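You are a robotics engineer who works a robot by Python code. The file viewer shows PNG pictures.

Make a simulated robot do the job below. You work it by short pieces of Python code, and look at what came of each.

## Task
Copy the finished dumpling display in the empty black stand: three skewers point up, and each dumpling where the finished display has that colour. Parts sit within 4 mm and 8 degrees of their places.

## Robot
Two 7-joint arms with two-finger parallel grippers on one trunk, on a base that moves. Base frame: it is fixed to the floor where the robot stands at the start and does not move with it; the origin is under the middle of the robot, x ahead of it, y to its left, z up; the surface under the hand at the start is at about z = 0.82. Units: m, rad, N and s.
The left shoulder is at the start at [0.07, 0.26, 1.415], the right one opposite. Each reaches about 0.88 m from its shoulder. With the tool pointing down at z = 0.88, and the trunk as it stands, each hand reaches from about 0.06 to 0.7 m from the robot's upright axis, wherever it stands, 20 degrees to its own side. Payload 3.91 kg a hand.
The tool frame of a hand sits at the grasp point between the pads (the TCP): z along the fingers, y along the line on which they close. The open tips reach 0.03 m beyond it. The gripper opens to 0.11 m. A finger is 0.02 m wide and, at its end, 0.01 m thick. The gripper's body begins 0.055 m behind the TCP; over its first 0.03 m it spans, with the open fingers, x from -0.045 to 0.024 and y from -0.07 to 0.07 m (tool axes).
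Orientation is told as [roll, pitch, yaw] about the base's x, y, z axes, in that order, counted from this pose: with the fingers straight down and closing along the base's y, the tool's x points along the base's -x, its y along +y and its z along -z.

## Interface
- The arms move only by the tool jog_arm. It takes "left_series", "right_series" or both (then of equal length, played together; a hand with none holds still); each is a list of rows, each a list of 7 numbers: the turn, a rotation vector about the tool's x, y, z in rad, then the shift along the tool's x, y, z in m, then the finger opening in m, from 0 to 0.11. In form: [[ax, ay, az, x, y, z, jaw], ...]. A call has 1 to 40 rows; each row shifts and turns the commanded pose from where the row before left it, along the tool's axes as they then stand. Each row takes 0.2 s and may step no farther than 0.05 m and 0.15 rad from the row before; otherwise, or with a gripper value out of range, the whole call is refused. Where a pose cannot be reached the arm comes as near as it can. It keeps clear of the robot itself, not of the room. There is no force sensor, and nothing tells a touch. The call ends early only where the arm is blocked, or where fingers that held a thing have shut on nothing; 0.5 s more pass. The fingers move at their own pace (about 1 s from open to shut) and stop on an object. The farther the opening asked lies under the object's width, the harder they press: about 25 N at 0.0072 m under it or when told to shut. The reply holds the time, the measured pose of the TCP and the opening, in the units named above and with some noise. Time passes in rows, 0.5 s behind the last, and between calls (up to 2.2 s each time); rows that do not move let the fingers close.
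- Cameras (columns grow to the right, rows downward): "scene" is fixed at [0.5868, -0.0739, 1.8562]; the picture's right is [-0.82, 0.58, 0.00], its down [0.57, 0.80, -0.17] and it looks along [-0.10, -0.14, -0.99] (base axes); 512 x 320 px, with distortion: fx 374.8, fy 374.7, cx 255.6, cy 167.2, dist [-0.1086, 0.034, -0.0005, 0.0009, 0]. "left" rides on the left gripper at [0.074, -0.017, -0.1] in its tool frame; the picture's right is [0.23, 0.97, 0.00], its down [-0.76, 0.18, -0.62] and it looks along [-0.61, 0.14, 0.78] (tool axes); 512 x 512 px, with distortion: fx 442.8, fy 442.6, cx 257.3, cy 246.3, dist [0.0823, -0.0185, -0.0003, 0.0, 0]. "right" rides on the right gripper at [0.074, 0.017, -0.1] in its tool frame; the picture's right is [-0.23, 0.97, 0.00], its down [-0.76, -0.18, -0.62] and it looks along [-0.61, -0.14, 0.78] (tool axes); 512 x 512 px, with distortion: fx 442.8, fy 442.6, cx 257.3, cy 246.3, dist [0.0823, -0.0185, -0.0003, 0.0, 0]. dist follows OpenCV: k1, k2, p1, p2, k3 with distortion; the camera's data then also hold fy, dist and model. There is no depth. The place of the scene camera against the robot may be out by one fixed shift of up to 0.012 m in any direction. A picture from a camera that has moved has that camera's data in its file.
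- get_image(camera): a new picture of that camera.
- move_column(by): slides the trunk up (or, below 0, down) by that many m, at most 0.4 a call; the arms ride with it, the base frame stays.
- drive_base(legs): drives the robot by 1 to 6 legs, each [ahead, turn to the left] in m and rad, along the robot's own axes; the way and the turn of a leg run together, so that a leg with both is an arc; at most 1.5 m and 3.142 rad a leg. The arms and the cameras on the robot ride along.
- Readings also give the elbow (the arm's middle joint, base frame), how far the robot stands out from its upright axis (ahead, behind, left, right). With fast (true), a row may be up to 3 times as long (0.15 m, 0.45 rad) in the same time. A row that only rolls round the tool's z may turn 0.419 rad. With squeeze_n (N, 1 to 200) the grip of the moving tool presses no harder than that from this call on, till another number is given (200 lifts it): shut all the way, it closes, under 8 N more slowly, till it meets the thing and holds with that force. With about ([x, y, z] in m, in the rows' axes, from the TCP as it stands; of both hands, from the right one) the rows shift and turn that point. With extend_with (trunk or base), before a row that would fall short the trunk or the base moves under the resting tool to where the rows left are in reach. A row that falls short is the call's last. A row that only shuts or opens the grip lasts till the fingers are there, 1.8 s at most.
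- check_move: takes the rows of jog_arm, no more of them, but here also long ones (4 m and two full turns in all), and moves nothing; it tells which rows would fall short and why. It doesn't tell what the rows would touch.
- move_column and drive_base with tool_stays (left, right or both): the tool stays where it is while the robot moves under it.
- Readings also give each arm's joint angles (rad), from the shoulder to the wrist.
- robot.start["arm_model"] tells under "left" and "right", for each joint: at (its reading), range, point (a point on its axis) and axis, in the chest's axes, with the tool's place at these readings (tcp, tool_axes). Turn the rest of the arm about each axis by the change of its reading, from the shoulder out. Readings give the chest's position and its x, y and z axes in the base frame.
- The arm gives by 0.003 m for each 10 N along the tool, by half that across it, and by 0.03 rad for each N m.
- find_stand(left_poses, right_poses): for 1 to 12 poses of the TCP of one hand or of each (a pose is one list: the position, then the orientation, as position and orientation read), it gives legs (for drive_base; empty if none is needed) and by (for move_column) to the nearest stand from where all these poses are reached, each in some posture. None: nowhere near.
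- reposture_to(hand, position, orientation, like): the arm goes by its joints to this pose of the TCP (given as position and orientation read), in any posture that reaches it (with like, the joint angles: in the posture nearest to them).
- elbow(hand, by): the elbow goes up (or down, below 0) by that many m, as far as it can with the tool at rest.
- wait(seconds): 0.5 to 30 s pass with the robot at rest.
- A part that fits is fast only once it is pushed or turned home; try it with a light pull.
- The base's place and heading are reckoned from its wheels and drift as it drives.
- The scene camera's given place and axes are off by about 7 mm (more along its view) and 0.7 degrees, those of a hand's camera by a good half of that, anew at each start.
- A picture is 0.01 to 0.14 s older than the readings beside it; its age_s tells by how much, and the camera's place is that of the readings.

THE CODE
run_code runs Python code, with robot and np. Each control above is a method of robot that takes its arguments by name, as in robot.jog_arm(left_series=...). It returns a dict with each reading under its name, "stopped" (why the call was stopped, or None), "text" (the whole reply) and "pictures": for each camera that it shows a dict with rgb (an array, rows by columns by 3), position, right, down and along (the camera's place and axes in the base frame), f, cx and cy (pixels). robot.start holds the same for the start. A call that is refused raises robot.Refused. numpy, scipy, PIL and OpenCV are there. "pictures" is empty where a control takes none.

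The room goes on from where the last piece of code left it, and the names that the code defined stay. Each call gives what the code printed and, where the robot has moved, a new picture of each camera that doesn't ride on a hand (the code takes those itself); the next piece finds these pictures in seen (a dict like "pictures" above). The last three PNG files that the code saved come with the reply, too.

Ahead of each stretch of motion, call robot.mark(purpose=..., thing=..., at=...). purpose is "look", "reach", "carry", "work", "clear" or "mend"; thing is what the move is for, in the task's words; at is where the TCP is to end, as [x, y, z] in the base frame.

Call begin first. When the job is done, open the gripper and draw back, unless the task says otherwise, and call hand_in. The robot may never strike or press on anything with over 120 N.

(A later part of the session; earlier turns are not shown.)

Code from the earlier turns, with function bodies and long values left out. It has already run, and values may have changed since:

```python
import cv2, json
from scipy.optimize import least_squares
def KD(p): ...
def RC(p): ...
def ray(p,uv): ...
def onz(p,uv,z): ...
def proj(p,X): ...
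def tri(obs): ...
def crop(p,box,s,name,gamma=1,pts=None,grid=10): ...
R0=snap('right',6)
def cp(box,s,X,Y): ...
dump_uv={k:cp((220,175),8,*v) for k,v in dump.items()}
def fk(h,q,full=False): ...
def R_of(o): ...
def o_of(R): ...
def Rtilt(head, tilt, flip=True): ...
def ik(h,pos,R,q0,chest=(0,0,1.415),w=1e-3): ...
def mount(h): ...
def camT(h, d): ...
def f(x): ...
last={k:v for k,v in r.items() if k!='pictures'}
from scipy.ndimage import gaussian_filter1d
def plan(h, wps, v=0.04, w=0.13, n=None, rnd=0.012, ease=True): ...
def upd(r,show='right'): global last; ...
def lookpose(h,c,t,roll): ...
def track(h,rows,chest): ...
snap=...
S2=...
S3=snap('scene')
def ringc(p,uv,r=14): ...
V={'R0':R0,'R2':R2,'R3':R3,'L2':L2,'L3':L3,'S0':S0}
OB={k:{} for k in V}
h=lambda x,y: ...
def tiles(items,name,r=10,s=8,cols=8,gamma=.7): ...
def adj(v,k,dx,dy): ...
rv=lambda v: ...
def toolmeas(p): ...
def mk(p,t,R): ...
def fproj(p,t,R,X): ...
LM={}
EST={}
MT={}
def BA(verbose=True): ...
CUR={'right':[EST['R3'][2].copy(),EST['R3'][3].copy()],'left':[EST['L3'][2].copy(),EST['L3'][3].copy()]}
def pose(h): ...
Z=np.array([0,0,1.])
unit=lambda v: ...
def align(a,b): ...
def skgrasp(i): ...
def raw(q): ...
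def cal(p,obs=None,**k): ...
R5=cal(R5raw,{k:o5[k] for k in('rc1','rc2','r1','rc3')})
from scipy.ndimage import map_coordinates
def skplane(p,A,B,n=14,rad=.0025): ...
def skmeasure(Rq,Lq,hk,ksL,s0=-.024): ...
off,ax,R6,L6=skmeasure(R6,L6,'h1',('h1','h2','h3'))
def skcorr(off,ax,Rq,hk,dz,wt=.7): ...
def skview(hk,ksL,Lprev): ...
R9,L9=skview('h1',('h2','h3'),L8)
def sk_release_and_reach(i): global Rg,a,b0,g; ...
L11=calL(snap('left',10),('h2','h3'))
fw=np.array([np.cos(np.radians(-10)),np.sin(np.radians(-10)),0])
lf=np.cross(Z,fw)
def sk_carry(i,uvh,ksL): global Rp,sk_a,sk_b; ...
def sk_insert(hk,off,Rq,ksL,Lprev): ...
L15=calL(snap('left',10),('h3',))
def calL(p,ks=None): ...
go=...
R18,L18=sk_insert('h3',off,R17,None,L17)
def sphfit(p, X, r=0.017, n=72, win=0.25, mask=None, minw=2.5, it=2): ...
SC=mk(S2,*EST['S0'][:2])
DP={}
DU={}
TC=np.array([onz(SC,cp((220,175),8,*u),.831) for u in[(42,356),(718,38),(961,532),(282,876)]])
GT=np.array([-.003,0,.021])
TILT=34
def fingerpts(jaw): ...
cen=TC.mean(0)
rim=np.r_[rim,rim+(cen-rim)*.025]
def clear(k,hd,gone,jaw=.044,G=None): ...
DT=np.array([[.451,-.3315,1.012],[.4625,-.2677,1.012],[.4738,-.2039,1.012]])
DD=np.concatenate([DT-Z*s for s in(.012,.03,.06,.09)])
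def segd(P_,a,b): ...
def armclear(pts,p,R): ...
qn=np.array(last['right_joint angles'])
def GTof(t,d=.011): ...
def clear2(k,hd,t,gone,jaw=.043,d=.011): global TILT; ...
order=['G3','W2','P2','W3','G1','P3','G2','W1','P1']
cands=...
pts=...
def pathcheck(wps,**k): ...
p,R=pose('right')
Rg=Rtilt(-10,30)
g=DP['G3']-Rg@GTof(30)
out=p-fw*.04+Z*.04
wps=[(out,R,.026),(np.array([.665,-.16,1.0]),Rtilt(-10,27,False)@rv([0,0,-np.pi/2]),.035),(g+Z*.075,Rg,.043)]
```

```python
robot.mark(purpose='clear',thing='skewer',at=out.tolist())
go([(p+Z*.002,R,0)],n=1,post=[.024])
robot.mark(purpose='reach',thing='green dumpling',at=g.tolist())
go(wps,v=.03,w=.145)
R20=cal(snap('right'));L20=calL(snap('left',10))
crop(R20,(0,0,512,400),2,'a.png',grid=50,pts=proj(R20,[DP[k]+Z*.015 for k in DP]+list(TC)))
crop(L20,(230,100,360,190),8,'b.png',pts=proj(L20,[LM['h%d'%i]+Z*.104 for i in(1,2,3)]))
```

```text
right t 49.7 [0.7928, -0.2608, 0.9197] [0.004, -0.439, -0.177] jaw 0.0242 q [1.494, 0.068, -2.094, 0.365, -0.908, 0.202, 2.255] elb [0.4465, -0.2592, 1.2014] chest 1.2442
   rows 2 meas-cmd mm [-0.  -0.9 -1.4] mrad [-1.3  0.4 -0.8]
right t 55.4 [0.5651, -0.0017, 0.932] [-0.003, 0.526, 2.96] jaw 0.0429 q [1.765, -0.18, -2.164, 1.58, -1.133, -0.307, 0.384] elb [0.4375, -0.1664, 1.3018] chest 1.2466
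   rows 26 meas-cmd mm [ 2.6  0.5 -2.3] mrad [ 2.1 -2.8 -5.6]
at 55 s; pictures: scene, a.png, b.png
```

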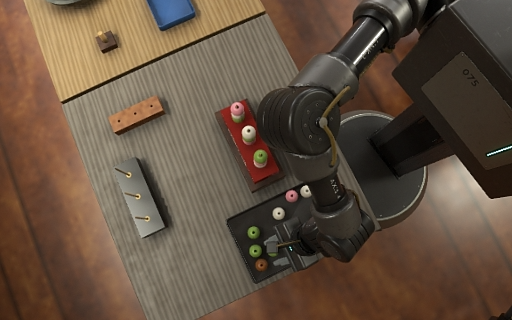

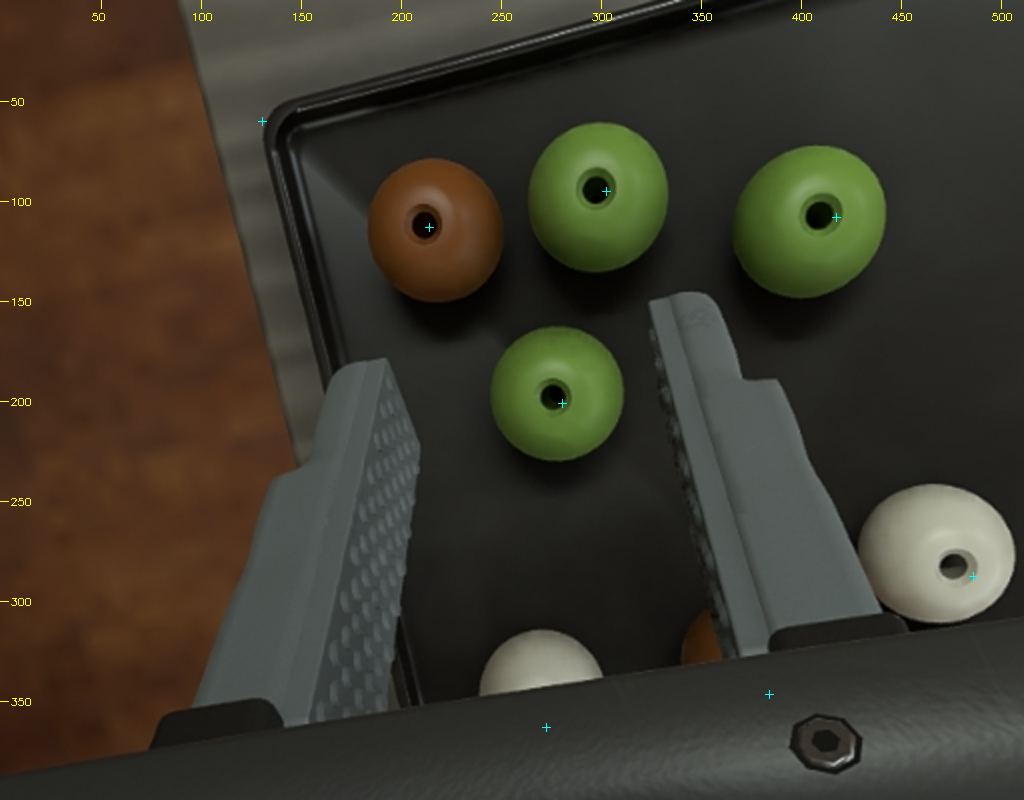

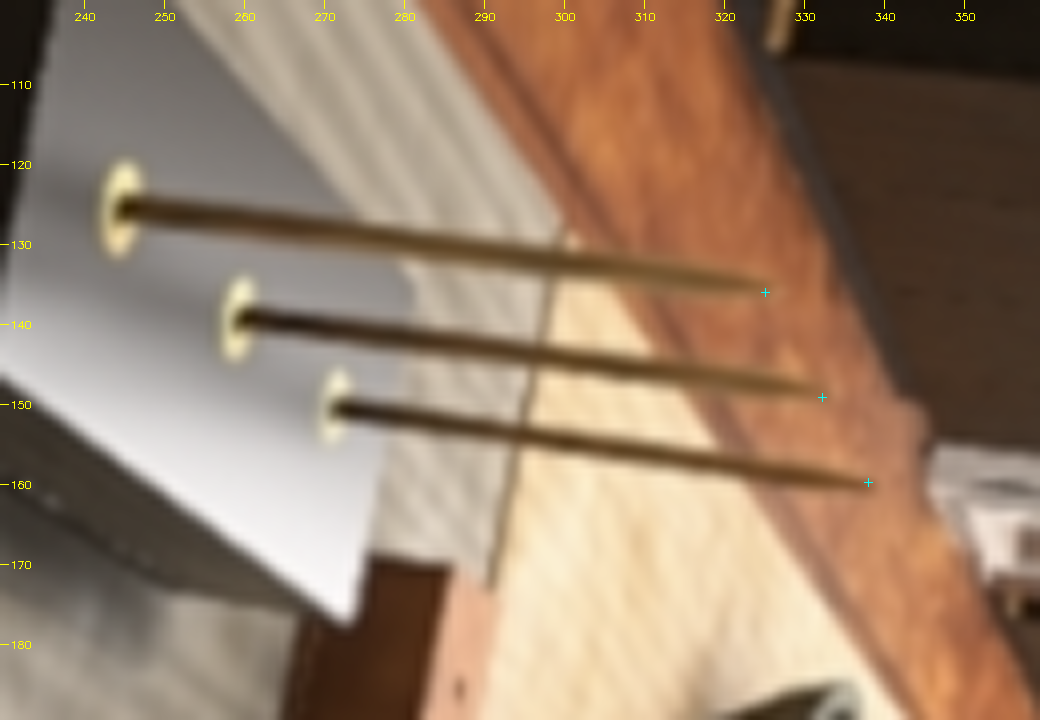

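```python
def addview(n,q,obs): V[n]=q.get('raw',q);OB[n]=dict(obs)
o={}
for k in('G3','G2','G1','B2','W2'):
    c,al,U,fr=sphfit(R20,DP[k],.0163);o['d'+k]=proj(R20,R20['position']+c);X=onz(R20,o['d'+k],.8395)
    print(k,(X-DP[k])*1000,np.sin(al)*np.linalg.norm(X-R20['position']),fr)
    OB['S0']['d'+k]=DU[k]
addview('R20',R20,o)
addview('R5',R5,dict(rc1=(148.7,51.5),rc2=(306,14.2),r1=(244.6,96.5),rc3=(336.0,246.3),sc4=(489.5,262.5),sb1=(499,138.2)))
addview('R6',R6,dict(h1=proj(R6,LM['h1']),sc4=(178,106.3)))
addview('R9',R9,dict(h1=proj(R9,LM['h1']),sc4=(177.3,180)))
addview('R18',R18,dict(h3=proj(R18,LM['h3']),sc3=(359.7,135)))
ol={k:proj(L15,LM[k]) for k in('h3',)}
for k in('B2','G1'):
    c,al,U,fr=sphfit(L15,DP[k],.0163,mask=lambda u:u[1]<298+u[0]*.12);ol['d'+k]=proj(L15,L15['position']+c)
import time;t0=time.time();LM0={k:v.copy() for k,v in LM.items()};MT0=dict(MT)
BA();print(time.time()-t0)
print(np.linalg.norm(LM['h1']-LM['h2']),np.linalg.norm(LM['r1']-LM['r3']))
print(EST['R20'][2]-pose('right')[0])
```

```text
G3 [1.9326 1.7594 0.    ] 0.0162760136437959 1.0
G2 [1.4586 2.0114 0.    ] 0.01627479131478933 1.0
G1 [1.6906 2.4893 0.    ] 0.016245420988914676 1.0
B2 [1.2097 1.2886 0.    ] 0.016247200070010775 1.0
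W2 [2.7448 2.5023 0.    ] 0.016244046854838712 0.9076923076923077
R0 d [-0.0046  0.2968 -0.0675 -0.0231  0.1789 -0.3017] rms 0.17 worst rc3 0.35
R2 d [ 0.041  -0.1677 -0.2308  0.2409 -0.5217  0.2811] rms 0.15 worst sc4 0.45
R3 d [-0.0597 -0.4226 -0.1193  0.0608 -0.4379 -0.1399] rms 0.16 worst sc4 0.35
L2 d [-0.084   0.0952 -0.0697 -0.0792 -0.0543  0.2847] rms 0.29 worst tip1 0.77
L3 d [ 0.1864 -0.0821  0.0382  0.13    0.1541 -0.276 ] rms 0.27 worst sc1 0.8
S0 d [ 6.6935  5.9155 -1.3431  1.2861 -1.0693 -5.9519] rms 0.2 worst rc2 0.63
R20 d [-0.0209  0.0163 -0.0112 -0.1755 -0.2304 -0.0136] rms 0.01 worst dG2 0.01
R5 d [-0.042   0.1006  0.2722  0.0177  0.4089  0.0975] rms 0.18 worst sc4 0.48
R6 d [-0.072  -0.0302  0.1605 -0.2967  0.2697 -0.0258] rms 0.23 worst sc4 0.38
R9 d [ 0.0973  0.0376 -0.1666  0.1675  0.3159  0.178 ] rms 0.21 worst sc4 0.34
R18 d [-0.021   0.0225  0.025  -0.0548 -0.0999 -0.0415] rms 0.03 worst sc3 0.06
mounts [-10.398   -0.1519   2.2175   5.0262  -0.4602   0.435   -0.715   -6.296   -1.1442   1.6323  -0.6831  -1.1332   9.6455  29.7718  54.973 ]
[1.8866 1.7165 1.358  0.4839 0.3301 1.0382 2.3096 1.895  2.8116 1.6696 1.6546 1.987 ]
dB2 [0.6209 0.0112 0.8358] [1.8 1.5 9.5]
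dG1 [ 0.5886 -0.0703  0.8342] [0.8 1.5 6.8]
dG2 [ 0.6128 -0.0276  0.8352] [ 1.7  0.7 10.8]
dG3 [ 0.5738 -0.0029  0.8469] [ 2.3  7.3 87.3]
dW2 [ 0.5041 -0.0727  0.8346] [1.6 1.2 4.7]
h1 [ 0.7758 -0.3896  0.8586] [0.9 0.4 1. ]
h2 [ 0.787  -0.3256  0.8587] [0.9 0.4 1. ]
h3 [ 0.7982 -0.2617  0.8588] [0.9 0.5 1. ]
r1 [ 0.6209 -0.5196  0.8532] [0.8 0.5 1. ]
r2 [ 0.6703 -0.5284  0.8532] [0.9 0.6 1. ]
r3 [ 0.7195 -0.5373  0.8532] [1.  0.6 1. ]
rb2 [ 0.601  -0.4909  0.8186] [0.8 0.6 1.2]
rc1 [ 0.5921 -0.5395  0.8532] [0.8 0.6 1.1]
rc2 [ 0.6006 -0.4907  0.8532] [0.8 0.5 1.1]
rc3 [ 0.7482 -0.5169  0.8532] [1.  0.6 1. ]
rc4 [ 0.7398 -0.5658  0.8532] [1.  0.7 1.1]
sb1 [ 0.7352 -0.4227  0.8185] [1.1 0.5 1.2]
sc1 [ 0.7339 -0.4228  0.8585] [0.9 0.5 1. ]
sc2 [ 0.7702 -0.2169  0.8583] [0.9 0.6 1. ]
sc3 [ 0.8394 -0.2285  0.8584] [1.  0.5 1. ]
sc4 [ 0.8029 -0.4348  0.8584] [0.9 0.5 0.9]
tip1 [ 0.6267 -0.5158  0.9603] [0.8 0.5 1. ]
tip2 [ 0.6755 -0.5243  0.9611] [0.9 0.5 1. ]
tip3 [ 0.725  -0.5332  0.9609] [1.1 0.6 1.3]
4.471709966659546
0.06495788191409081 0.10018841675853947
[ 0.0021  0.0009 -0.0025]
at 55 s; pictures: none, as the robot has not moved
```

```python
LREF=cal(L11,{k:ringc(L11,proj(L11,LM0[k]),8) for k in('h2','h3')},sp=.005)
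SC=mk(SC,*EST['S0'][:2]);R20=cal(R20);L20=calL(L20)
for k in('B2','G1','G2'):
    c,al,U,fr=sphfit(L20,DP[k],.0163,mask=lambda u:u[1]<298+u[0]*.12,win=.15)
    X,e=tri([(R20,o['d'+k]),(L20,proj(L20,L20['position']+c))]);print(k,X,e,np.sin(al)*np.linalg.norm(X-L20['position']),fr)
ZD=.8378
DU['B1']=cp((220,175),8,586,410)
for k in DP: DP[k]=onz(R20,o['d'+k],ZD) if 'd'+k in o else onz(SC,DU[k],ZD)
def sync(q): CUR['right']=[q['t'].copy(),q['R'].copy()]
sync(R20)
Gt=GTof(30,.0105);g=DP['G3']-Rg@Gt
robot.mark(purpose='reach',thing='green dumpling',at=g.tolist())
go([(g,Rg,.043)],v=.018)
R21=cal(snap('right'))
c,al,U,fr=sphfit(R21,DP['G3'],.0164,win=.12);X=onz(R21,proj(R21,R21['position']+c),ZD)
print(R21['R'].T@(X-R21['t']),Gt,np.sin(al)*np.linalg.norm(X-R21['position']),fr)
crop(R21,(100,50,440,360),3,'a.png',grid=20,pts=np.r_[U,[proj(R21,R21['t']+R21['R']@Gt)]])
```

```text
loc [-0.02  0.    0.04 -0.12 -0.56  0.32] res [ 0.1 -0.3 -0.1  0.2]
B2 [0.6206 0.0109 0.8389] [0.17, 0.17] 0.01647757133364279 0.896551724137931
G1 [ 0.5886 -0.069   0.8392] [0.0, 0.0] 0.01677680079146329 0.84
G2 [ 0.6134 -0.0279  0.84  ] [1.26, 1.26] 0.01459824163012593 0.7692307692307693
right t 57.2 [0.5624, -0.0027, 0.8572] [0.004, 0.525, 2.97] jaw 0.0429 q [1.55, -0.161, -2.143, 1.447, -1.133, -0.463, 0.258] elb [0.4371, -0.177, 1.222] chest 1.2464
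   rows 7 meas-cmd mm [-2.  -2.5 -0.9] mrad [-3.7 -0.8  0.9]
[-0.0007 -0.0024  0.0228] [-0.0019  0.      0.0223] 0.01641461121434366 0.9722222222222222
at 57 s; pictures: scene, a.png
```

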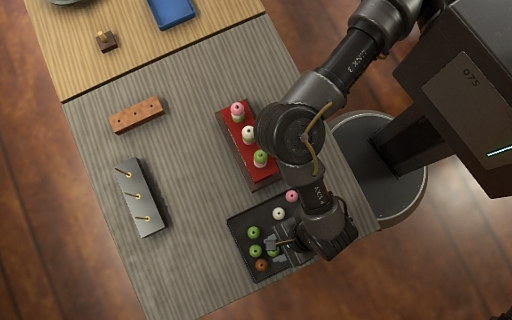

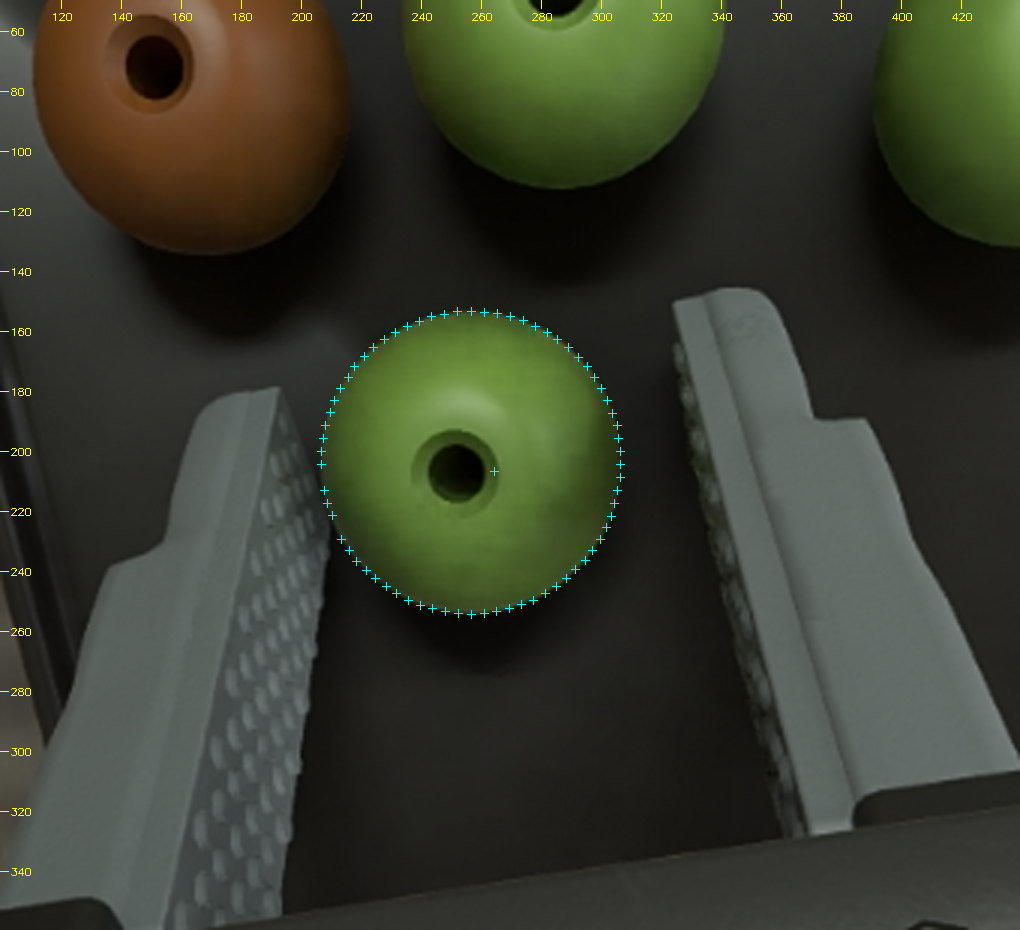

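```python
RAD=.0164
def inhand(q,Gt):
    c,al,U,fr=sphfit(q,q['t']+q['R']@Gt,RAD,win=.12)
    X=q['position']+c*RAD/np.sin(al)
    # bore: dark blob near the middle
    u=proj(q,X+Z*.0135);x0,y0=int(u[0])-22,int(u[1])-22
    gi=cv2.resize(q['rgb'][y0:y0+45,x0:x0+45].astype(np.float32).max(2),None,fx=4,fy=4,interpolation=cv2.INTER_CUBIC)
    return q['R'].T@(X-q['t']),U,fr,X
def d_close(k,q,X,name):
    d=X-(q['t']+q['R']@Gt);d[2]=0;p,R=pose('right')
    robot.mark(purpose='reach',thing=name,at=(p+d).tolist())
    if np.linalg.norm(d)>.0012: r=go([(p+d*.9,R,.039)],n=2,post=[0.],sq=8)
    else: r=go([],post=[0.],sq=8)
    q=cal(snap('right'));Gh,U,fr,X=inhand(q,Gt);print('in hand',Gh,'planned',Gt,fr,X)
    crop(q,(180,130,350,290),5,'a.png',grid=20,pts=np.r_[U,proj(q,[X+Z*.0135])])
    return q,Gh
sync(R21)
R22,Gh=d_close('G3',R21,X,'green dumpling')
```

```text
right t 59.0 [0.5641, -0.0, 0.8578] [0.003, 0.522, 2.971] jaw 0.0316 q [1.548, -0.168, -2.142, 1.435, -1.133, -0.456, 0.251] elb [0.4384, -0.171, 1.221] chest 1.2464
   rows 3 meas-cmd mm [ 0.1  0.2 -0.1] mrad [0.7 4.  3.6]
in hand [-0.001   0.0001  0.0216] planned [-0.0019  0.      0.0223] 0.8055555555555556 [ 0.5737 -0.0019  0.8386]
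Traceback (most recent call last):
  File "code40", line 19, in <module>
    R22,Gh=d_close('G3',R21,X,'green dumpling')
           ~~~~~~~^^^^^^^^^^^^^^^^^^^^^^^^^^^^^
  File "code40", line 16, in d_close
    crop(q,(180,130,350,290),5,'a.png',grid=20,pts=np.r_[U,proj(q,[X+Z*.0135])])
                                                   ~~~~~^^^^^^^^^^^^^^^^^^^^^^^
ValueError: all the input arrays must have same number of dimensions, but the array at index 0 has 2 dimension(s) and the array at index 1 has 1 dimension(s)
at 59 s; pictures: scene
```

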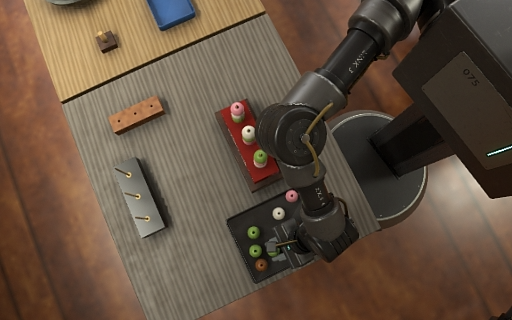

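```python
def d_look():
    q=cal(snap('right'));Gh,U,fr,X=inhand(q,Gt);print('in hand',Gh,'planned',Gt,round(fr,2),X)
    crop(q,(180,130,350,290),4,'c.png',grid=20,pts=np.vstack([U[::3],proj(q,X+Z*.0135)]))
    return q,Gh
def d_close(q,X,name):
    d=X-(q['t']+q['R']@Gt);d[2]=0;p,R=pose('right')
    robot.mark(purpose='reach',thing=name,at=(p+d).tolist())
    if np.linalg.norm(d)>.0012: r=go([(p+d*.9,R,.039)],n=2,post=[0.],sq=8)
    else: r=go([],post=[0.],sq=8)
    assert .029<r['right_grip_width']<.034
    return d_look()
R22,Gh=d_look()
TIP={i:LM['h%d'%i]+Z*.1045 for i in(1,2,3)}
Rp=Rtilt(-10,30);p,R=pose('right')
ph=TIP[1]+Z*.021-Rp@Gh
wps=[(p+Z*.05,R,0),(p+[.035,-.045,.11],R,0),(ph-fw*.07+lf*.05+Z*.01,Rp,0),(ph-fw*.03+Z*.005,Rp,0)]
pathcheck(wps,v=.035)
robot.mark(purpose='carry',thing='green dumpling',at=ph.tolist())
go(wps,v=.035)
R23=cal(snap('right'));L23=calL(snap('left',10));print(inhand(R23,Gh)[0])
crop(R23,(0,0,512,360),2,'a.png',grid=50,pts=proj(R23,list(TIP.values())+[LM[k] for k in('h1','h2','h3','sc1','sc4')]))
crop(L23,(230,100,400,220),6,'b.png',pts=proj(L23,list(TIP.values())+[R23['t']+R23['R']@Gh]))
```

```text
in hand [-0.001   0.0001  0.0216] planned [-0.0019  0.      0.0223] 0.79 [ 0.5737 -0.0019  0.8385]
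17 rows; clearance 0.059 q [ 1.83  0.56 -2.21  1.2  -0.82 -0.02 -0.68] every row is in reach
right t 62.8 [0.7381, -0.3819, 1.0066] [0.003, 0.519, 2.971] jaw 0.0316 q [1.796, 0.567, -2.136, 1.175, -0.873, -0.038, -0.733] elb [0.3986, -0.4425, 1.3039] chest 1.2451
   rows 17 meas-cmd mm [ 1.6  0.7 -1.7] mrad [-1.8  5.   2.4]
[-0.0012 -0.      0.0221]
at 63 s; pictures: scene, c.png, a.png, b.png
```

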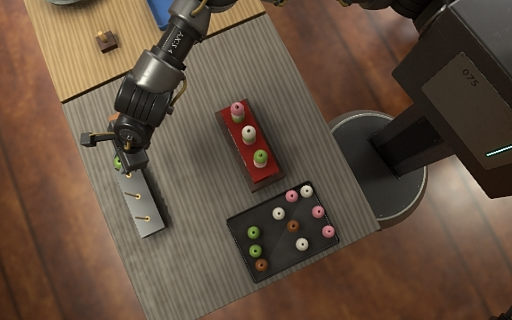

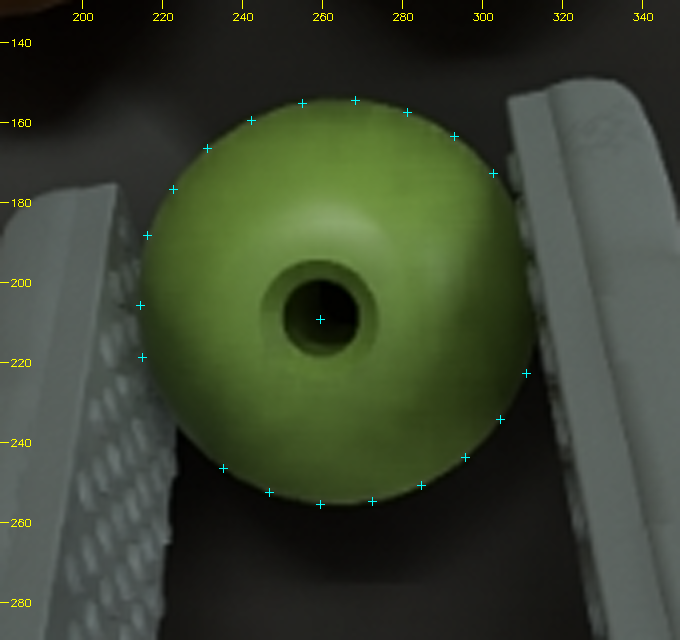

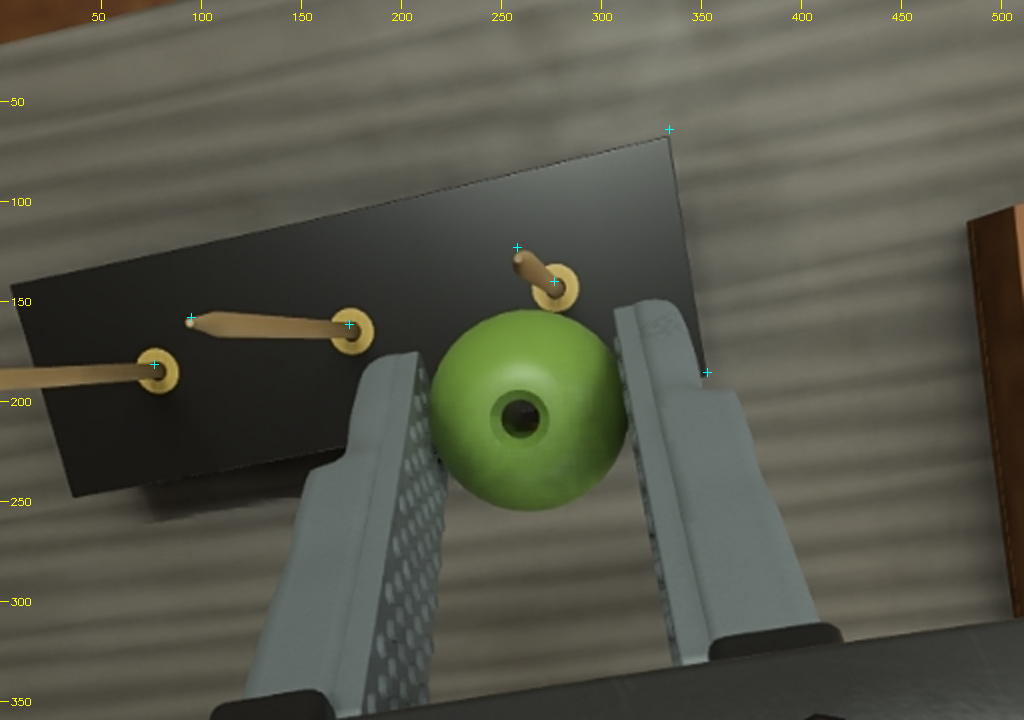

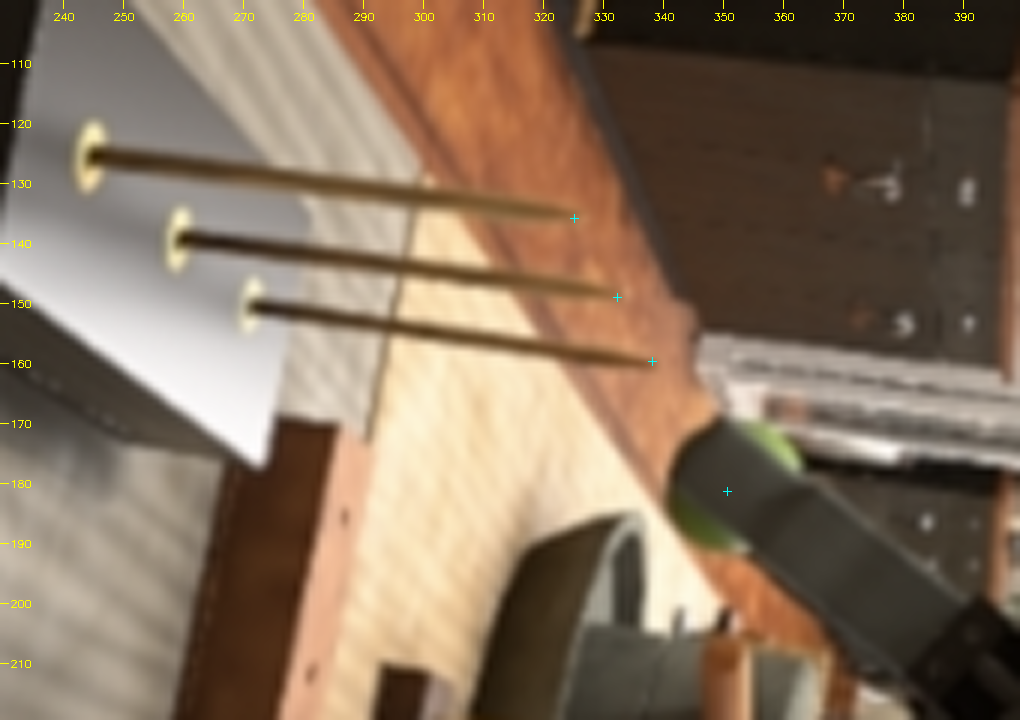

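```python
def ringfit(q,hk,r=.0075):
    # outer brass edge against the black top, robust to the skewer
    im=q['rgb'].astype(np.float32);w=(im[...,0]+im[...,1])/2-im[...,2];c=LM[hk].copy();th=np.linspace(0,2*np.pi,48,endpoint=False);E=np.c_[np.cos(th),np.sin(th),0*th]
    smp=lambda X:map_coordinates(w,fproj(q,q['position'],RC(q),X)[:,::-1].T,order=1,mode='nearest')
    best=max(((np.clip(smp(c+[dx,dy,0]+E*(r-.0009))-smp(c+[dx,dy,0]+E*(r+.0009)),-20,60).mean(),dx,dy) for dx in np.arange(-.005,.0051,.0005) for dy in np.arange(-.005,.0051,.0005)))
    c+=[best[1],best[2],0];rr=np.arange(r-.002,r+.002,.00005);P_=[]
    for e in E:
        pr=smp(c+rr[:,None]*e)
        if pr[-12:].mean()<15 and pr[:12].mean()>40: P_.append(c+e*rr[np.argmax(pr<(pr[-12:].mean()+pr[:12].mean())/2)])
    if len(P_)<22: return None
    P_=np.array(P_)[:,:2];s=least_squares(lambda x:np.r_[np.linalg.norm(P_-x[:2],axis=1)-x[2],(x[2]-r)]*1000,[c[0],c[1],r],loss='soft_l1',f_scale=.1,x_scale=1e-3)
    return proj(q,[s.x[0],s.x[1],c[2]])
o={k:ringfit(R23,k) for k in('h1','h2','h3')};o.update(sc4=h(669,136),sc3=h(10,285),sc2=h(74,497))
tp={1:h(518,259),2:h(190,323)}
tiles([(k,R23,v) for k,v in o.items()]+[(str(k),R23,v) for k,v in tp.items()],'a.png',r=16,cols=4)
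addview('R23',R23,o);BA()
R23=cal(R23,o)
LREF=cal(L11,{k:ringc(L11,proj(L11,LM0[k]),8) for k in('h2','h3')},sp=.005);L23=calL(L23)
for i in(1,2): print(i,(onz(R23,tp[i],LM['h1'][2]+.1045)-LM['h%d'%i])*1000)
SN=mk(snap('scene',10),*EST['S0'][:2])
for i in(1,2,3):
    hh=LM['h%d'%i];n,C,w,e=skplane(L23,hh+Z*.015,hh+Z*.088);print('left: tip off plane',(L23['position']-hh-Z*.1045)@n*n*1000,e)
n,C,w,e=skplane(R23,hh+Z*.025,hh+Z*.055);print('R h3',(R23['position']-hh-Z*.1045)@n*n*1000)
n,C,w,e=skplane(SN,hh+Z*.03,hh+Z*.09);print('S h3',(SN['position']-hh-Z*.1045)@n*n*1000)
```

```text
R0 d [ 0.0685  0.2713 -0.0588  0.0323  0.459  -0.3547] rms 0.18 worst rc3 0.37
R2 d [ 0.0561 -0.1652 -0.1693  0.3817 -0.3437  0.2144] rms 0.16 worst sc4 0.52
R3 d [-0.0404 -0.4314 -0.0754 -0.0277 -0.2836 -0.2114] rms 0.16 worst sc4 0.38
L2 d [-0.0513  0.1035 -0.042  -0.0706 -0.0049  0.193 ] rms 0.3 worst tip1 0.84
L3 d [ 0.1463 -0.0824  0.0195  0.0715  0.0793 -0.1979] rms 0.31 worst sc1 0.85
S0 d [ 5.3319  7.2975 -1.9633  2.059   0.2976 -6.74  ] rms 0.21 worst rc2 0.64
R20 d [-0.0213  0.0448 -0.0293 -0.497  -0.2344 -0.0094] rms 0.01 worst dG2 0.02
R5 d [-0.0343  0.0633  0.254  -0.0571  0.3911  0.1677] rms 0.18 worst sc4 0.46
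R6 d [-0.089  -0.031   0.1626 -0.365   0.2034  0.023 ] rms 0.25 worst sc4 0.43
R9 d [ 0.0833  0.0386 -0.17    0.0492  0.2587  0.1802] rms 0.21 worst sc4 0.36
R18 d [-0.062   0.0636  0.0406 -0.0579 -0.2539 -0.3195] rms 0.09 worst sc3 0.18
R23 d [ 0.1037 -0.1135 -0.1002  0.5328 -0.2564  0.3568] rms 0.1 worst sc2 0.22
mounts [-9.0559 -0.9892  2.1903  5.4116 -0.2364 -0.4916 -0.7449 -5.6641 -1.6077  0.5336 -0.6558 -1.0919  9.7133 29.8773 55.3558]
[1.6223 1.3414 1.2831 0.4295 0.2792 0.8893 2.0366 1.849  2.799  1.4843 1.6004 1.9391]
dB2 [0.6202 0.0107 0.8397] [1.7 1.4 9.1]
dG1 [ 0.5884 -0.0703  0.836 ] [0.8 1.5 6.8]
dG2 [ 0.6122 -0.0277  0.8392] [ 1.6  0.7 10.4]
dG3 [ 0.5734 -0.0023  0.8393] [ 2.2  7.5 89.3]
dW2 [ 0.5038 -0.0729  0.8351] [1.6 1.2 4.7]
h1 [ 0.7749 -0.3894  0.859 ] [0.6 0.3 0.9]
h2 [ 0.786  -0.3254  0.8592] [0.6 0.3 0.9]
h3 [ 0.7971 -0.2614  0.8593] [0.6 0.4 0.9]
r1 [ 0.62   -0.5193  0.8537] [0.6 0.4 0.9]
r2 [ 0.6694 -0.5281  0.8537] [0.6 0.5 0.9]
r3 [ 0.7185 -0.537   0.8537] [0.7 0.5 0.9]
rb2 [ 0.6001 -0.4906  0.8191] [0.6 0.5 1.1]
rc1 [ 0.5912 -0.5392  0.8537] [0.6 0.5 0.9]
rc2 [ 0.5997 -0.4904  0.8537] [0.6 0.4 0.9]
rc3 [ 0.7472 -0.5167  0.8537] [0.8 0.4 0.9]
rc4 [ 0.7388 -0.5655  0.8537] [0.8 0.5 0.9]
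sb1 [ 0.7342 -0.4225  0.8191] [0.8 0.4 1.1]
sc1 [ 0.733  -0.4225  0.8589] [0.6 0.4 0.9]
sc2 [ 0.7695 -0.2168  0.8587] [0.6 0.5 0.9]
sc3 [ 0.8381 -0.2284  0.8588] [0.7 0.5 0.9]
sc4 [ 0.802  -0.4346  0.8588] [0.6 0.4 0.9]
tip1 [ 0.6259 -0.5155  0.9609] [0.7 0.4 1. ]
tip2 [ 0.6747 -0.524   0.9617] [0.7 0.4 0.9]
tip3 [ 0.7243 -0.5329  0.9613] [0.9 0.6 1.2]
loc [ 0.06 -0.11 -0.08  0.53 -0.2   0.32] res [ 0.1 -0.   0.1 -0.1  0.  -0.  -0.1  0.1 -0.1 -0.2 -0.   0.2]
loc [-0.02  0.    0.04 -0.21 -0.63  0.43] res [ 0.1 -0.3 -0.1  0.3]
1 [ -0.3555   0.0897 104.5   ]
2 [  0.9001   0.578  104.3874]
left: tip off plane [-1.0072 -0.0206 -0.0085] 0.05879805104661554
left: tip off plane [ 0.7235  0.0334 -0.0041] 0.0777079296028136
left: tip off plane [0.3053 0.0213 0.0007] 0.0838450974428861
R h3 [ 0.0416 -0.0125  0.0001]
S h3 [ 0.6282  0.708  -0.0015]
at 63 s; pictures: a.png
```

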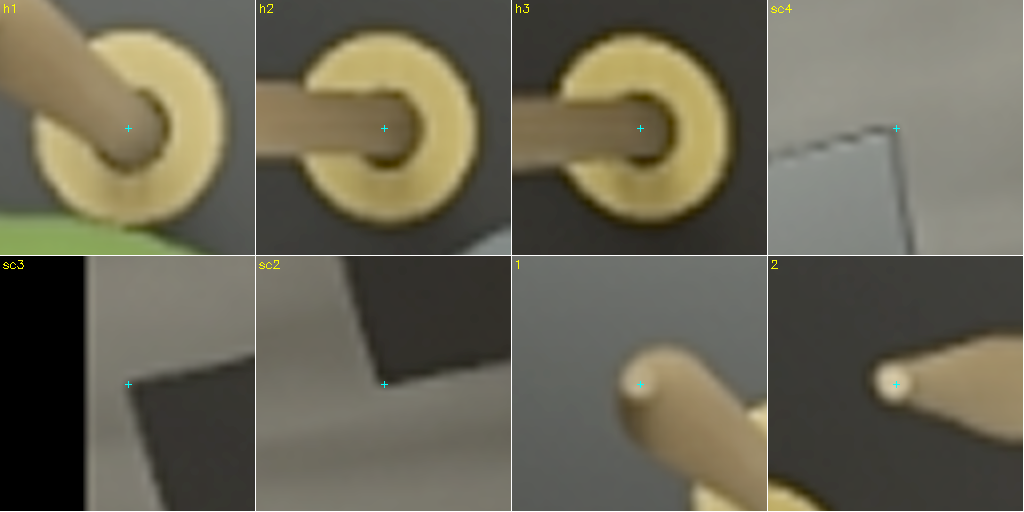

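```python
TIP={i:LM['h%d'%i]+[*np.array(d)/1000,.1045] for i,d in((1,(-.5,.1)),(2,(.8,.6)),(3,(.3,.7)))}
SC=mk(SC,*EST['S0'][:2]);R20=cal(R20);ZD=.8385
for k in DP: DP[k]=onz(SC,DU[k],ZD)
Gh=inhand(R23,Gh)[0];print(Gh)
def d_hovercheck(i,rings):
    global Gh
    q=cal(snap('right'));L=calL(snap('left',8))
    o={k:ringfit(q,k) for k in rings};o={k:v for k,v in o.items() if v is not None};print(list(o))
    if o: q=cal(q,o,sp=.0015)
    G2,U,fr,X=inhand(q,Gh);print('in hand',G2,'tip - centre mm',(TIP[i]-X)*1000)
    crop(q,(0,0,512,360),2,'a.png',grid=50,pts=proj(q,list(TIP.values())+[LM[k] for k in('sc1','sc2','sc3','sc4')]))
    u=proj(L,TIP[i]).astype(int)
    crop(L,(u[0]-90,u[1]-30,u[0]+50,u[1]+35),8,'b.png',pts=proj(L,[TIP[i],X]))
    return q,X
p,R=pose('right');X=R23['t']+R23['R']@Gh;ph=p+(TIP[1]+Z*.019-X)
robot.mark(purpose='carry',thing='green dumpling',at=ph.tolist())
go([(ph,R,0)],n=3)
R24,X=d_hovercheck(1,('h2','h3'))
```

```text
[-0.0006  0.0001  0.0213]
right t 63.8 [0.7643, -0.3873, 1.0004] [0.0, 0.517, 2.97] jaw 0.0316 q [1.749, 0.497, -2.149, 0.983, -0.843, 0.049, -0.801] elb [0.4133, -0.4177, 1.2898] chest 1.2451
   rows 3 meas-cmd mm [ 1.8  0.8 -1.8] mrad [1.1 6.5 2.9]
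['h3']
loc [-0.01 -0.03 -0.03  1.16 -0.36 -0.13] res [-0.  -0.1]
in hand [-0.0004  0.0002  0.0208] tip - centre mm [ -0.5218   0.5251 -18.6286]
at 64 s; pictures: scene, a.png, b.png
```

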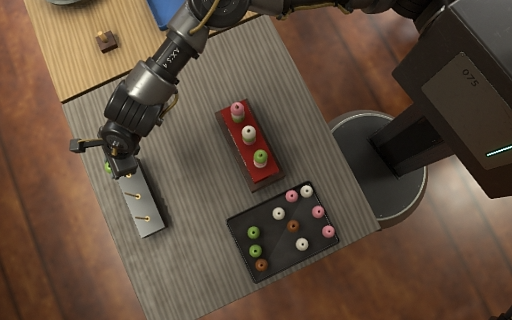

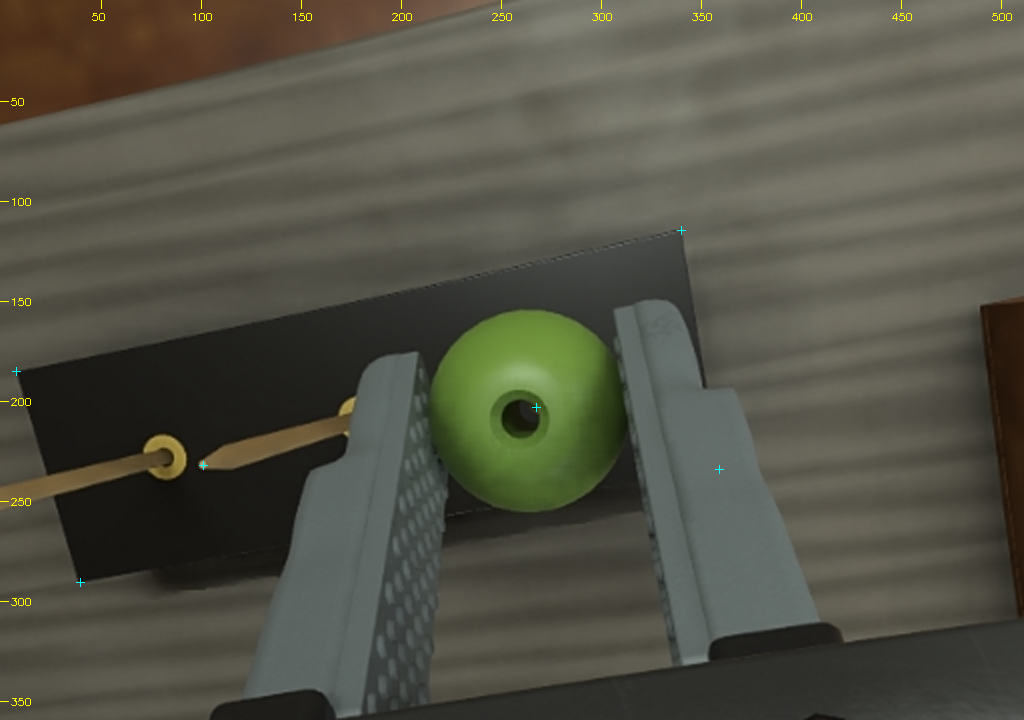

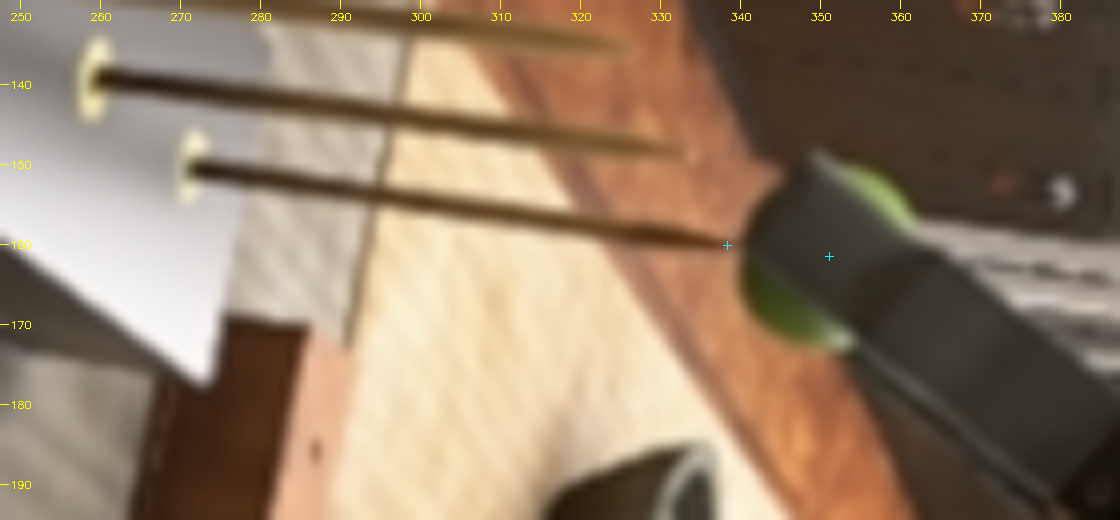

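```python
R0c=mk(R0,*EST['R0'][:2]);c,al,U,fr=sphfit(R0c,[.451,-.3315,.985],RAD,win=.15);print('display top dumpling',R0c['position']+c*RAD/np.sin(al),fr)
def d_thread(i,X,zc,name,n=5,purpose='carry'):
    p,R=pose('right');d=TIP[i]-X;hb=LM['h%d'%i]
    E=hb+(TIP[i]-hb)*(zc-hb[2])/.1045
    pe=p+E-X
    robot.mark(purpose=purpose,thing=name,at=pe.tolist())
    w=[(p+[d[0],d[1],min(0,d[2]+.016)],R,0)] if d[2]<-.015 else []
    go(w+[(pe,R,0)],n=n,rnd=0)
    return E
E=d_thread(1,X,TIP[1][2]-.018,'green dumpling')
R25,X=d_hovercheck(1,('h2','h3'));print(E-X)
```

```text
display top dumpling [ 0.4496 -0.3315  0.9825] 0.9807692307692307
right t 65.2 [0.7636, -0.3872, 0.9632] [0.0, 0.518, 2.97] jaw 0.0316 q [1.682, 0.492, -2.145, 0.969, -0.792, 0.017, -0.801] elb [0.4186, -0.4173, 1.2668] chest 1.2451
   rows 5 meas-cmd mm [ 1.6  0.4 -2.3] mrad [1.  5.5 2.9]
['h2', 'h3']
loc [ 0.03 -0.02 -0.01  0.84  0.45  0.65] res [ 0.  -0.  -0.1  0. ]
in hand [-0.0004  0.0002  0.0207] tip - centre mm [ 0.9779 -0.9408 17.7381]
[ 0.0011 -0.001  -0.0003]
at 65 s; pictures: scene, a.png, b.png
```

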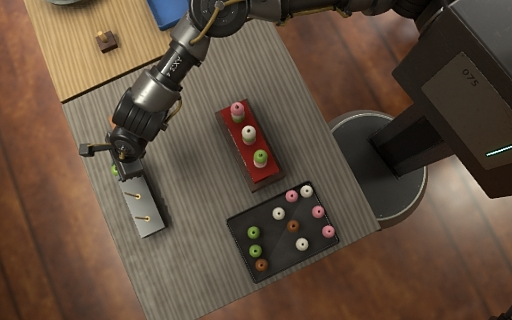

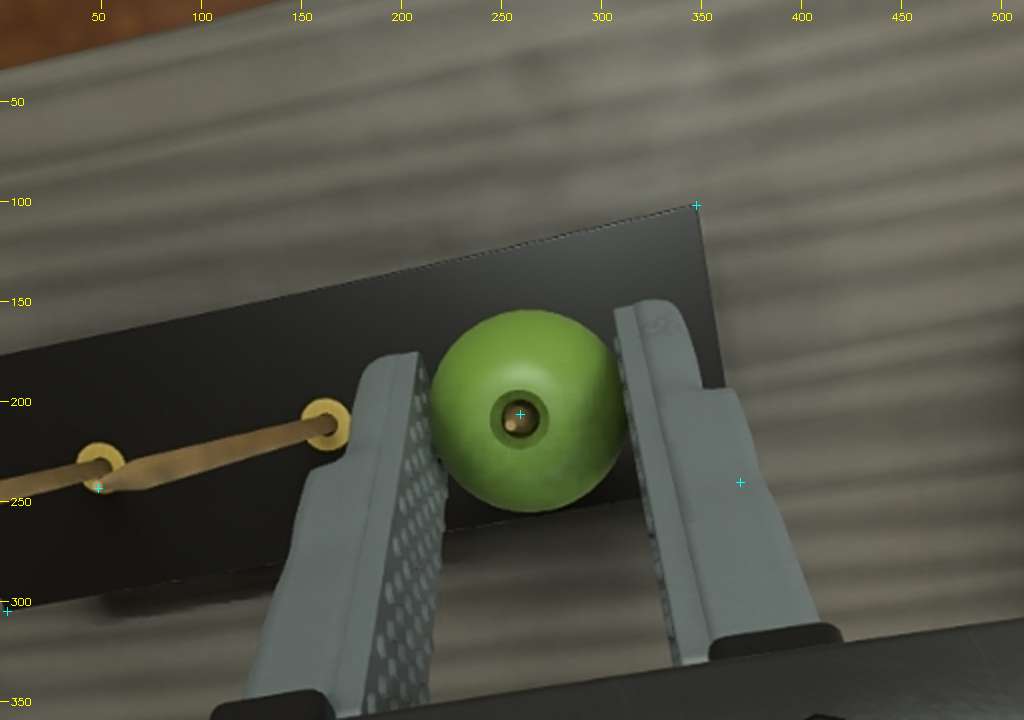

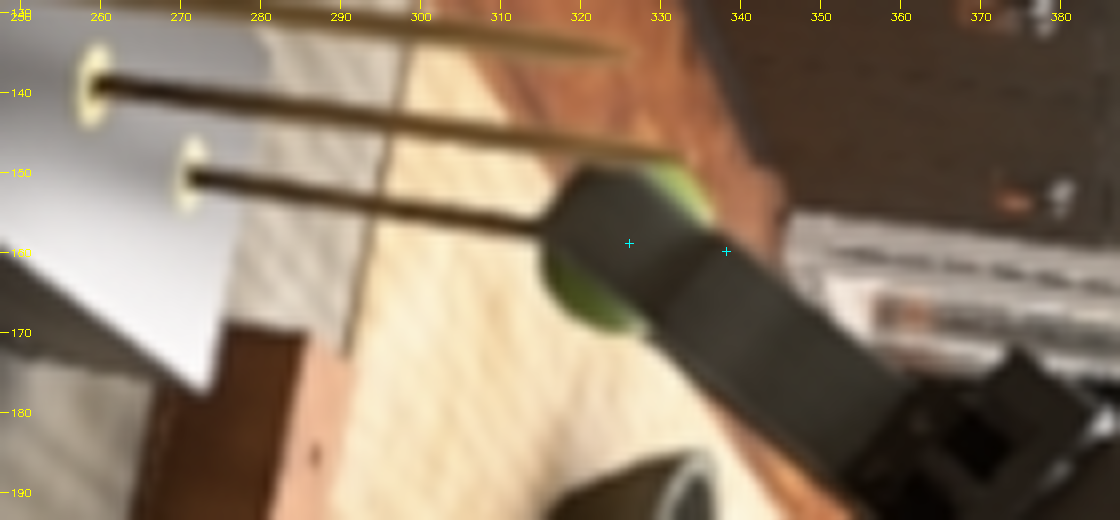

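```python
E=d_thread(1,X,LM['h1'][2]+.0152,'green dumpling',n=8)
R26,X=d_hovercheck(1,('h2',));print(E-X)
```

```text
right t 67.3 [0.7649, -0.387, 0.8922] [0.002, 0.518, 2.97] jaw 0.0316 q [1.534, 0.45, -2.149, 0.845, -0.684, 0.012, -0.831] elb [0.4203, -0.4009, 1.215] chest 1.2451
   rows 8 meas-cmd mm [ 1.5  1.6 -1.8] mrad [-0.7  5.8  1.9]
['h2']
loc [ 0.    0.    0.01 -0.6   0.22  0.09] res [0. 0.]
in hand [-0.0005  0.0002  0.0208] tip - centre mm [-0.4295 -0.6393 89.3272]
[-0.     -0.0007  0.    ]
at 67 s; pictures: scene, a.png, b.png
```

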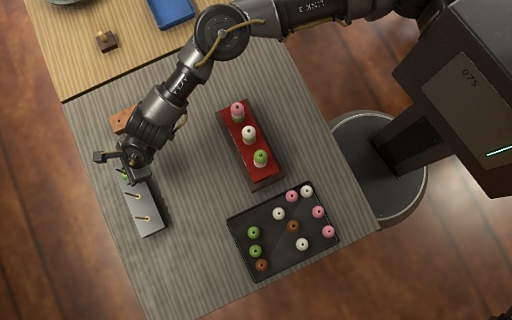

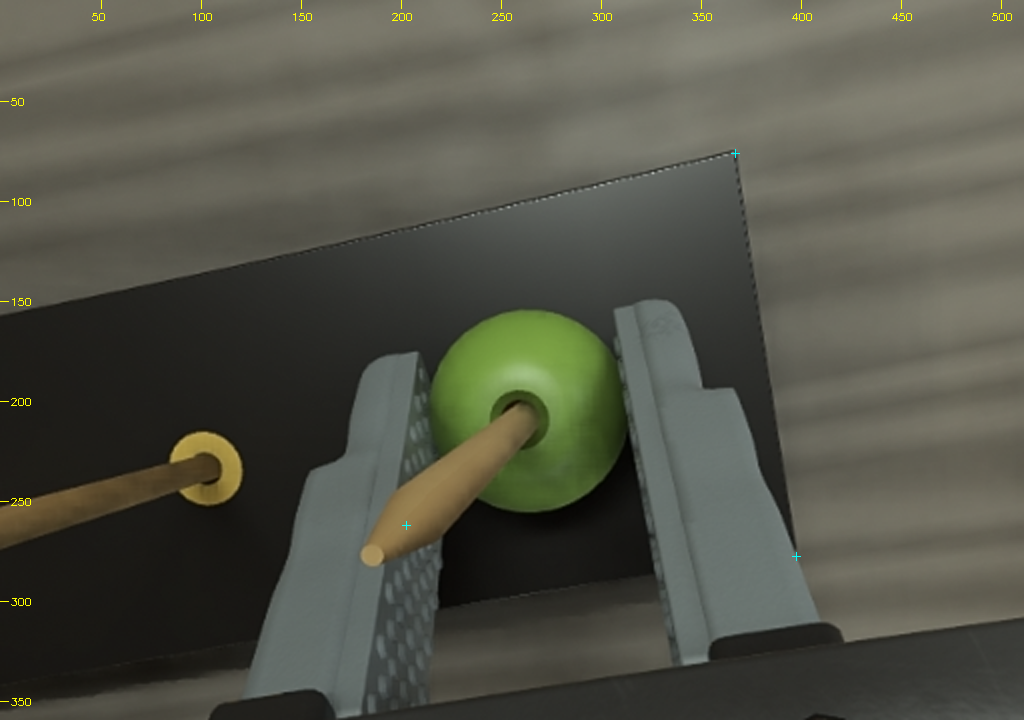

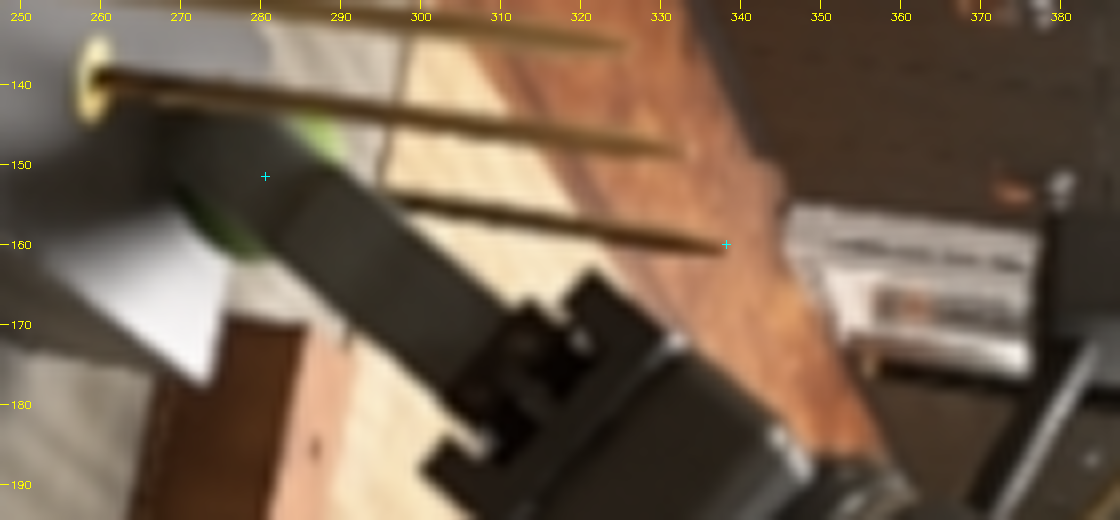

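```python
CN={'G':'green dumpling','W':'white dumpling','P':'pink dumpling'}
def tipfind(q,i,rng=.007):
    # bright flat tip disc (about 1.5 mm) near the expected place
    im=q['rgb'].astype(np.float32);w=im[...,0];th=np.linspace(0,2*np.pi,24,endpoint=False);E=np.c_[np.cos(th),np.sin(th),0*th]
    gx=np.arange(-rng,rng,.0001);C=LM['h%d'%i]+Z*.1045+np.stack([*np.meshgrid(gx,gx),np.zeros((len(gx),)*2)],-1).reshape(-1,3)
    smp=lambda r:map_coordinates(w,fproj(q,q['position'],RC(q),(C[:,None]+E*r).reshape(-1,3))[:,::-1].T,order=1,mode='nearest').reshape(len(C),-1)
    a_,b_=smp(.0005),smp(.001);sc=np.minimum(np.abs(a_-b_),20).mean(1)-a_.std(1)
    return C[sc.argmax()],sc.max()
def d_release(i,name):
    p,R=pose('right');out=p-fw*.045+Z*.04
    robot.mark(purpose='clear',thing=name,at=out.tolist())
    go([],post=[.043])
    q=cal(snap('right'));o={k:ringfit(q,k) for k in FREE if 30<proj(q,LM[k])[0]<480};o={k:v for k,v in o.items() if v is not None}
    if o: q=cal(q,o,sp=.0015)
    T,sc=tipfind(q,i);print('tip',i,(T-LM['h%d'%i])*1000,sc);TIP[i]=T
    print('dumpling',(inhand(q,Gh)[3]-LM['h%d'%i])*1000)
    crop(q,(110,120,350,350),3,'b.png',grid=20,pts=proj(q,T))
    return q
def d_reach(k,hd,t,d=.0105,hover=0,run=True):
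    global Gt,Rg,g
    p,R=pose('right');out=p-fw*.045+Z*.04
    Gt=GTof(t,d);Rg=Rtilt(hd,t);g=DP[k]-Rg@Gt
    wps=[(out,R,.043),(np.array([.655,-.14,max(.96,out[2]-.02)]),Rtilt(-10+(hd+10)*.5,t),.043),(g+Z*(.055+hover*.5),Rg,.043),(g+Z*hover,Rg,.043)]
    cl,tx=pathcheck(wps,v=.035,rnd=.01)
    if not run: return
    assert cl>.02
    robot.mark(purpose='reach',thing=CN[k[0]],at=g.tolist())
    go(wps,v=.035,rnd=.01)
    return d_see(k)
def d_see(k):
    q=cal(snap('right'));c,al,U,fr=sphfit(q,DP[k],RAD,win=.22);X=onz(q,proj(q,q['position']+c),ZD)
    print('in tool',q['R'].T@(X-q['t']),'planned',Gt,'r',np.sin(al)*np.linalg.norm(X-q['position']),fr,'X-DP',(X-DP[k])*1000)
    pts=fk('right',last['right_joint angles'],True)[2]+last['chest position'];print('arm clearance',armclear(pts,q['t'],q['R']))
    crop(q,(0,0,512,360),2,'a.png',grid=50,pts=np.vstack([U[::3],proj(q,q['t']+q['R']@Gt)]))
    return q,X
FREE=['h2','h3']
R27=d_release(1,'green dumpling')
CUR['right'][0]+=[.0008,.0005,-.0012]
R28,X=d_reach('W2',-35,32,hover=.025)
```

```text
right t 67.8 [0.7652, -0.3868, 0.8918] [0.002, 0.518, 2.97] jaw 0.0424 q [1.534, 0.449, -2.149, 0.843, -0.684, 0.012, -0.831] elb [0.4231, -0.399, 1.2152] chest 1.2451
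   rows 1 meas-cmd mm [ 1.8  1.8 -2.2] mrad [-0.7  5.8  1.9]
loc [ 0.    0.    0.01 -0.58  0.21  0.09] res [0. 0.]
tip 1 [ -1.3   2.7 104.5] 18.414644
dumpling [-0.0043  0.6378 15.1635]
18 rows; clearance 0.031 q [ 1.62 -0.18 -2.16  1.72 -1.43 -0.36  1.01] every row is in reach
right t 72.1 [0.4951, -0.0651, 0.8856] [0.005, 0.549, 2.538] jaw 0.0424 q [1.702, -0.236, -2.264, 1.745, -1.309, -0.284, 1.04] elb [0.4326, -0.148, 1.2714] chest 1.2446
   rows 18 meas-cmd mm [-0.4  1.8  2.1] mrad [ 1.9 10.2  4.6]
in tool [-0.0149 -0.0003  0.0468] planned [-0.002   0.      0.0224] r 0.01645062608924021 1.0 X-DP [1.3053 1.6632 0.    ]
arm clearance 0.079
at 72 s; pictures: scene, b.png, a.png
```

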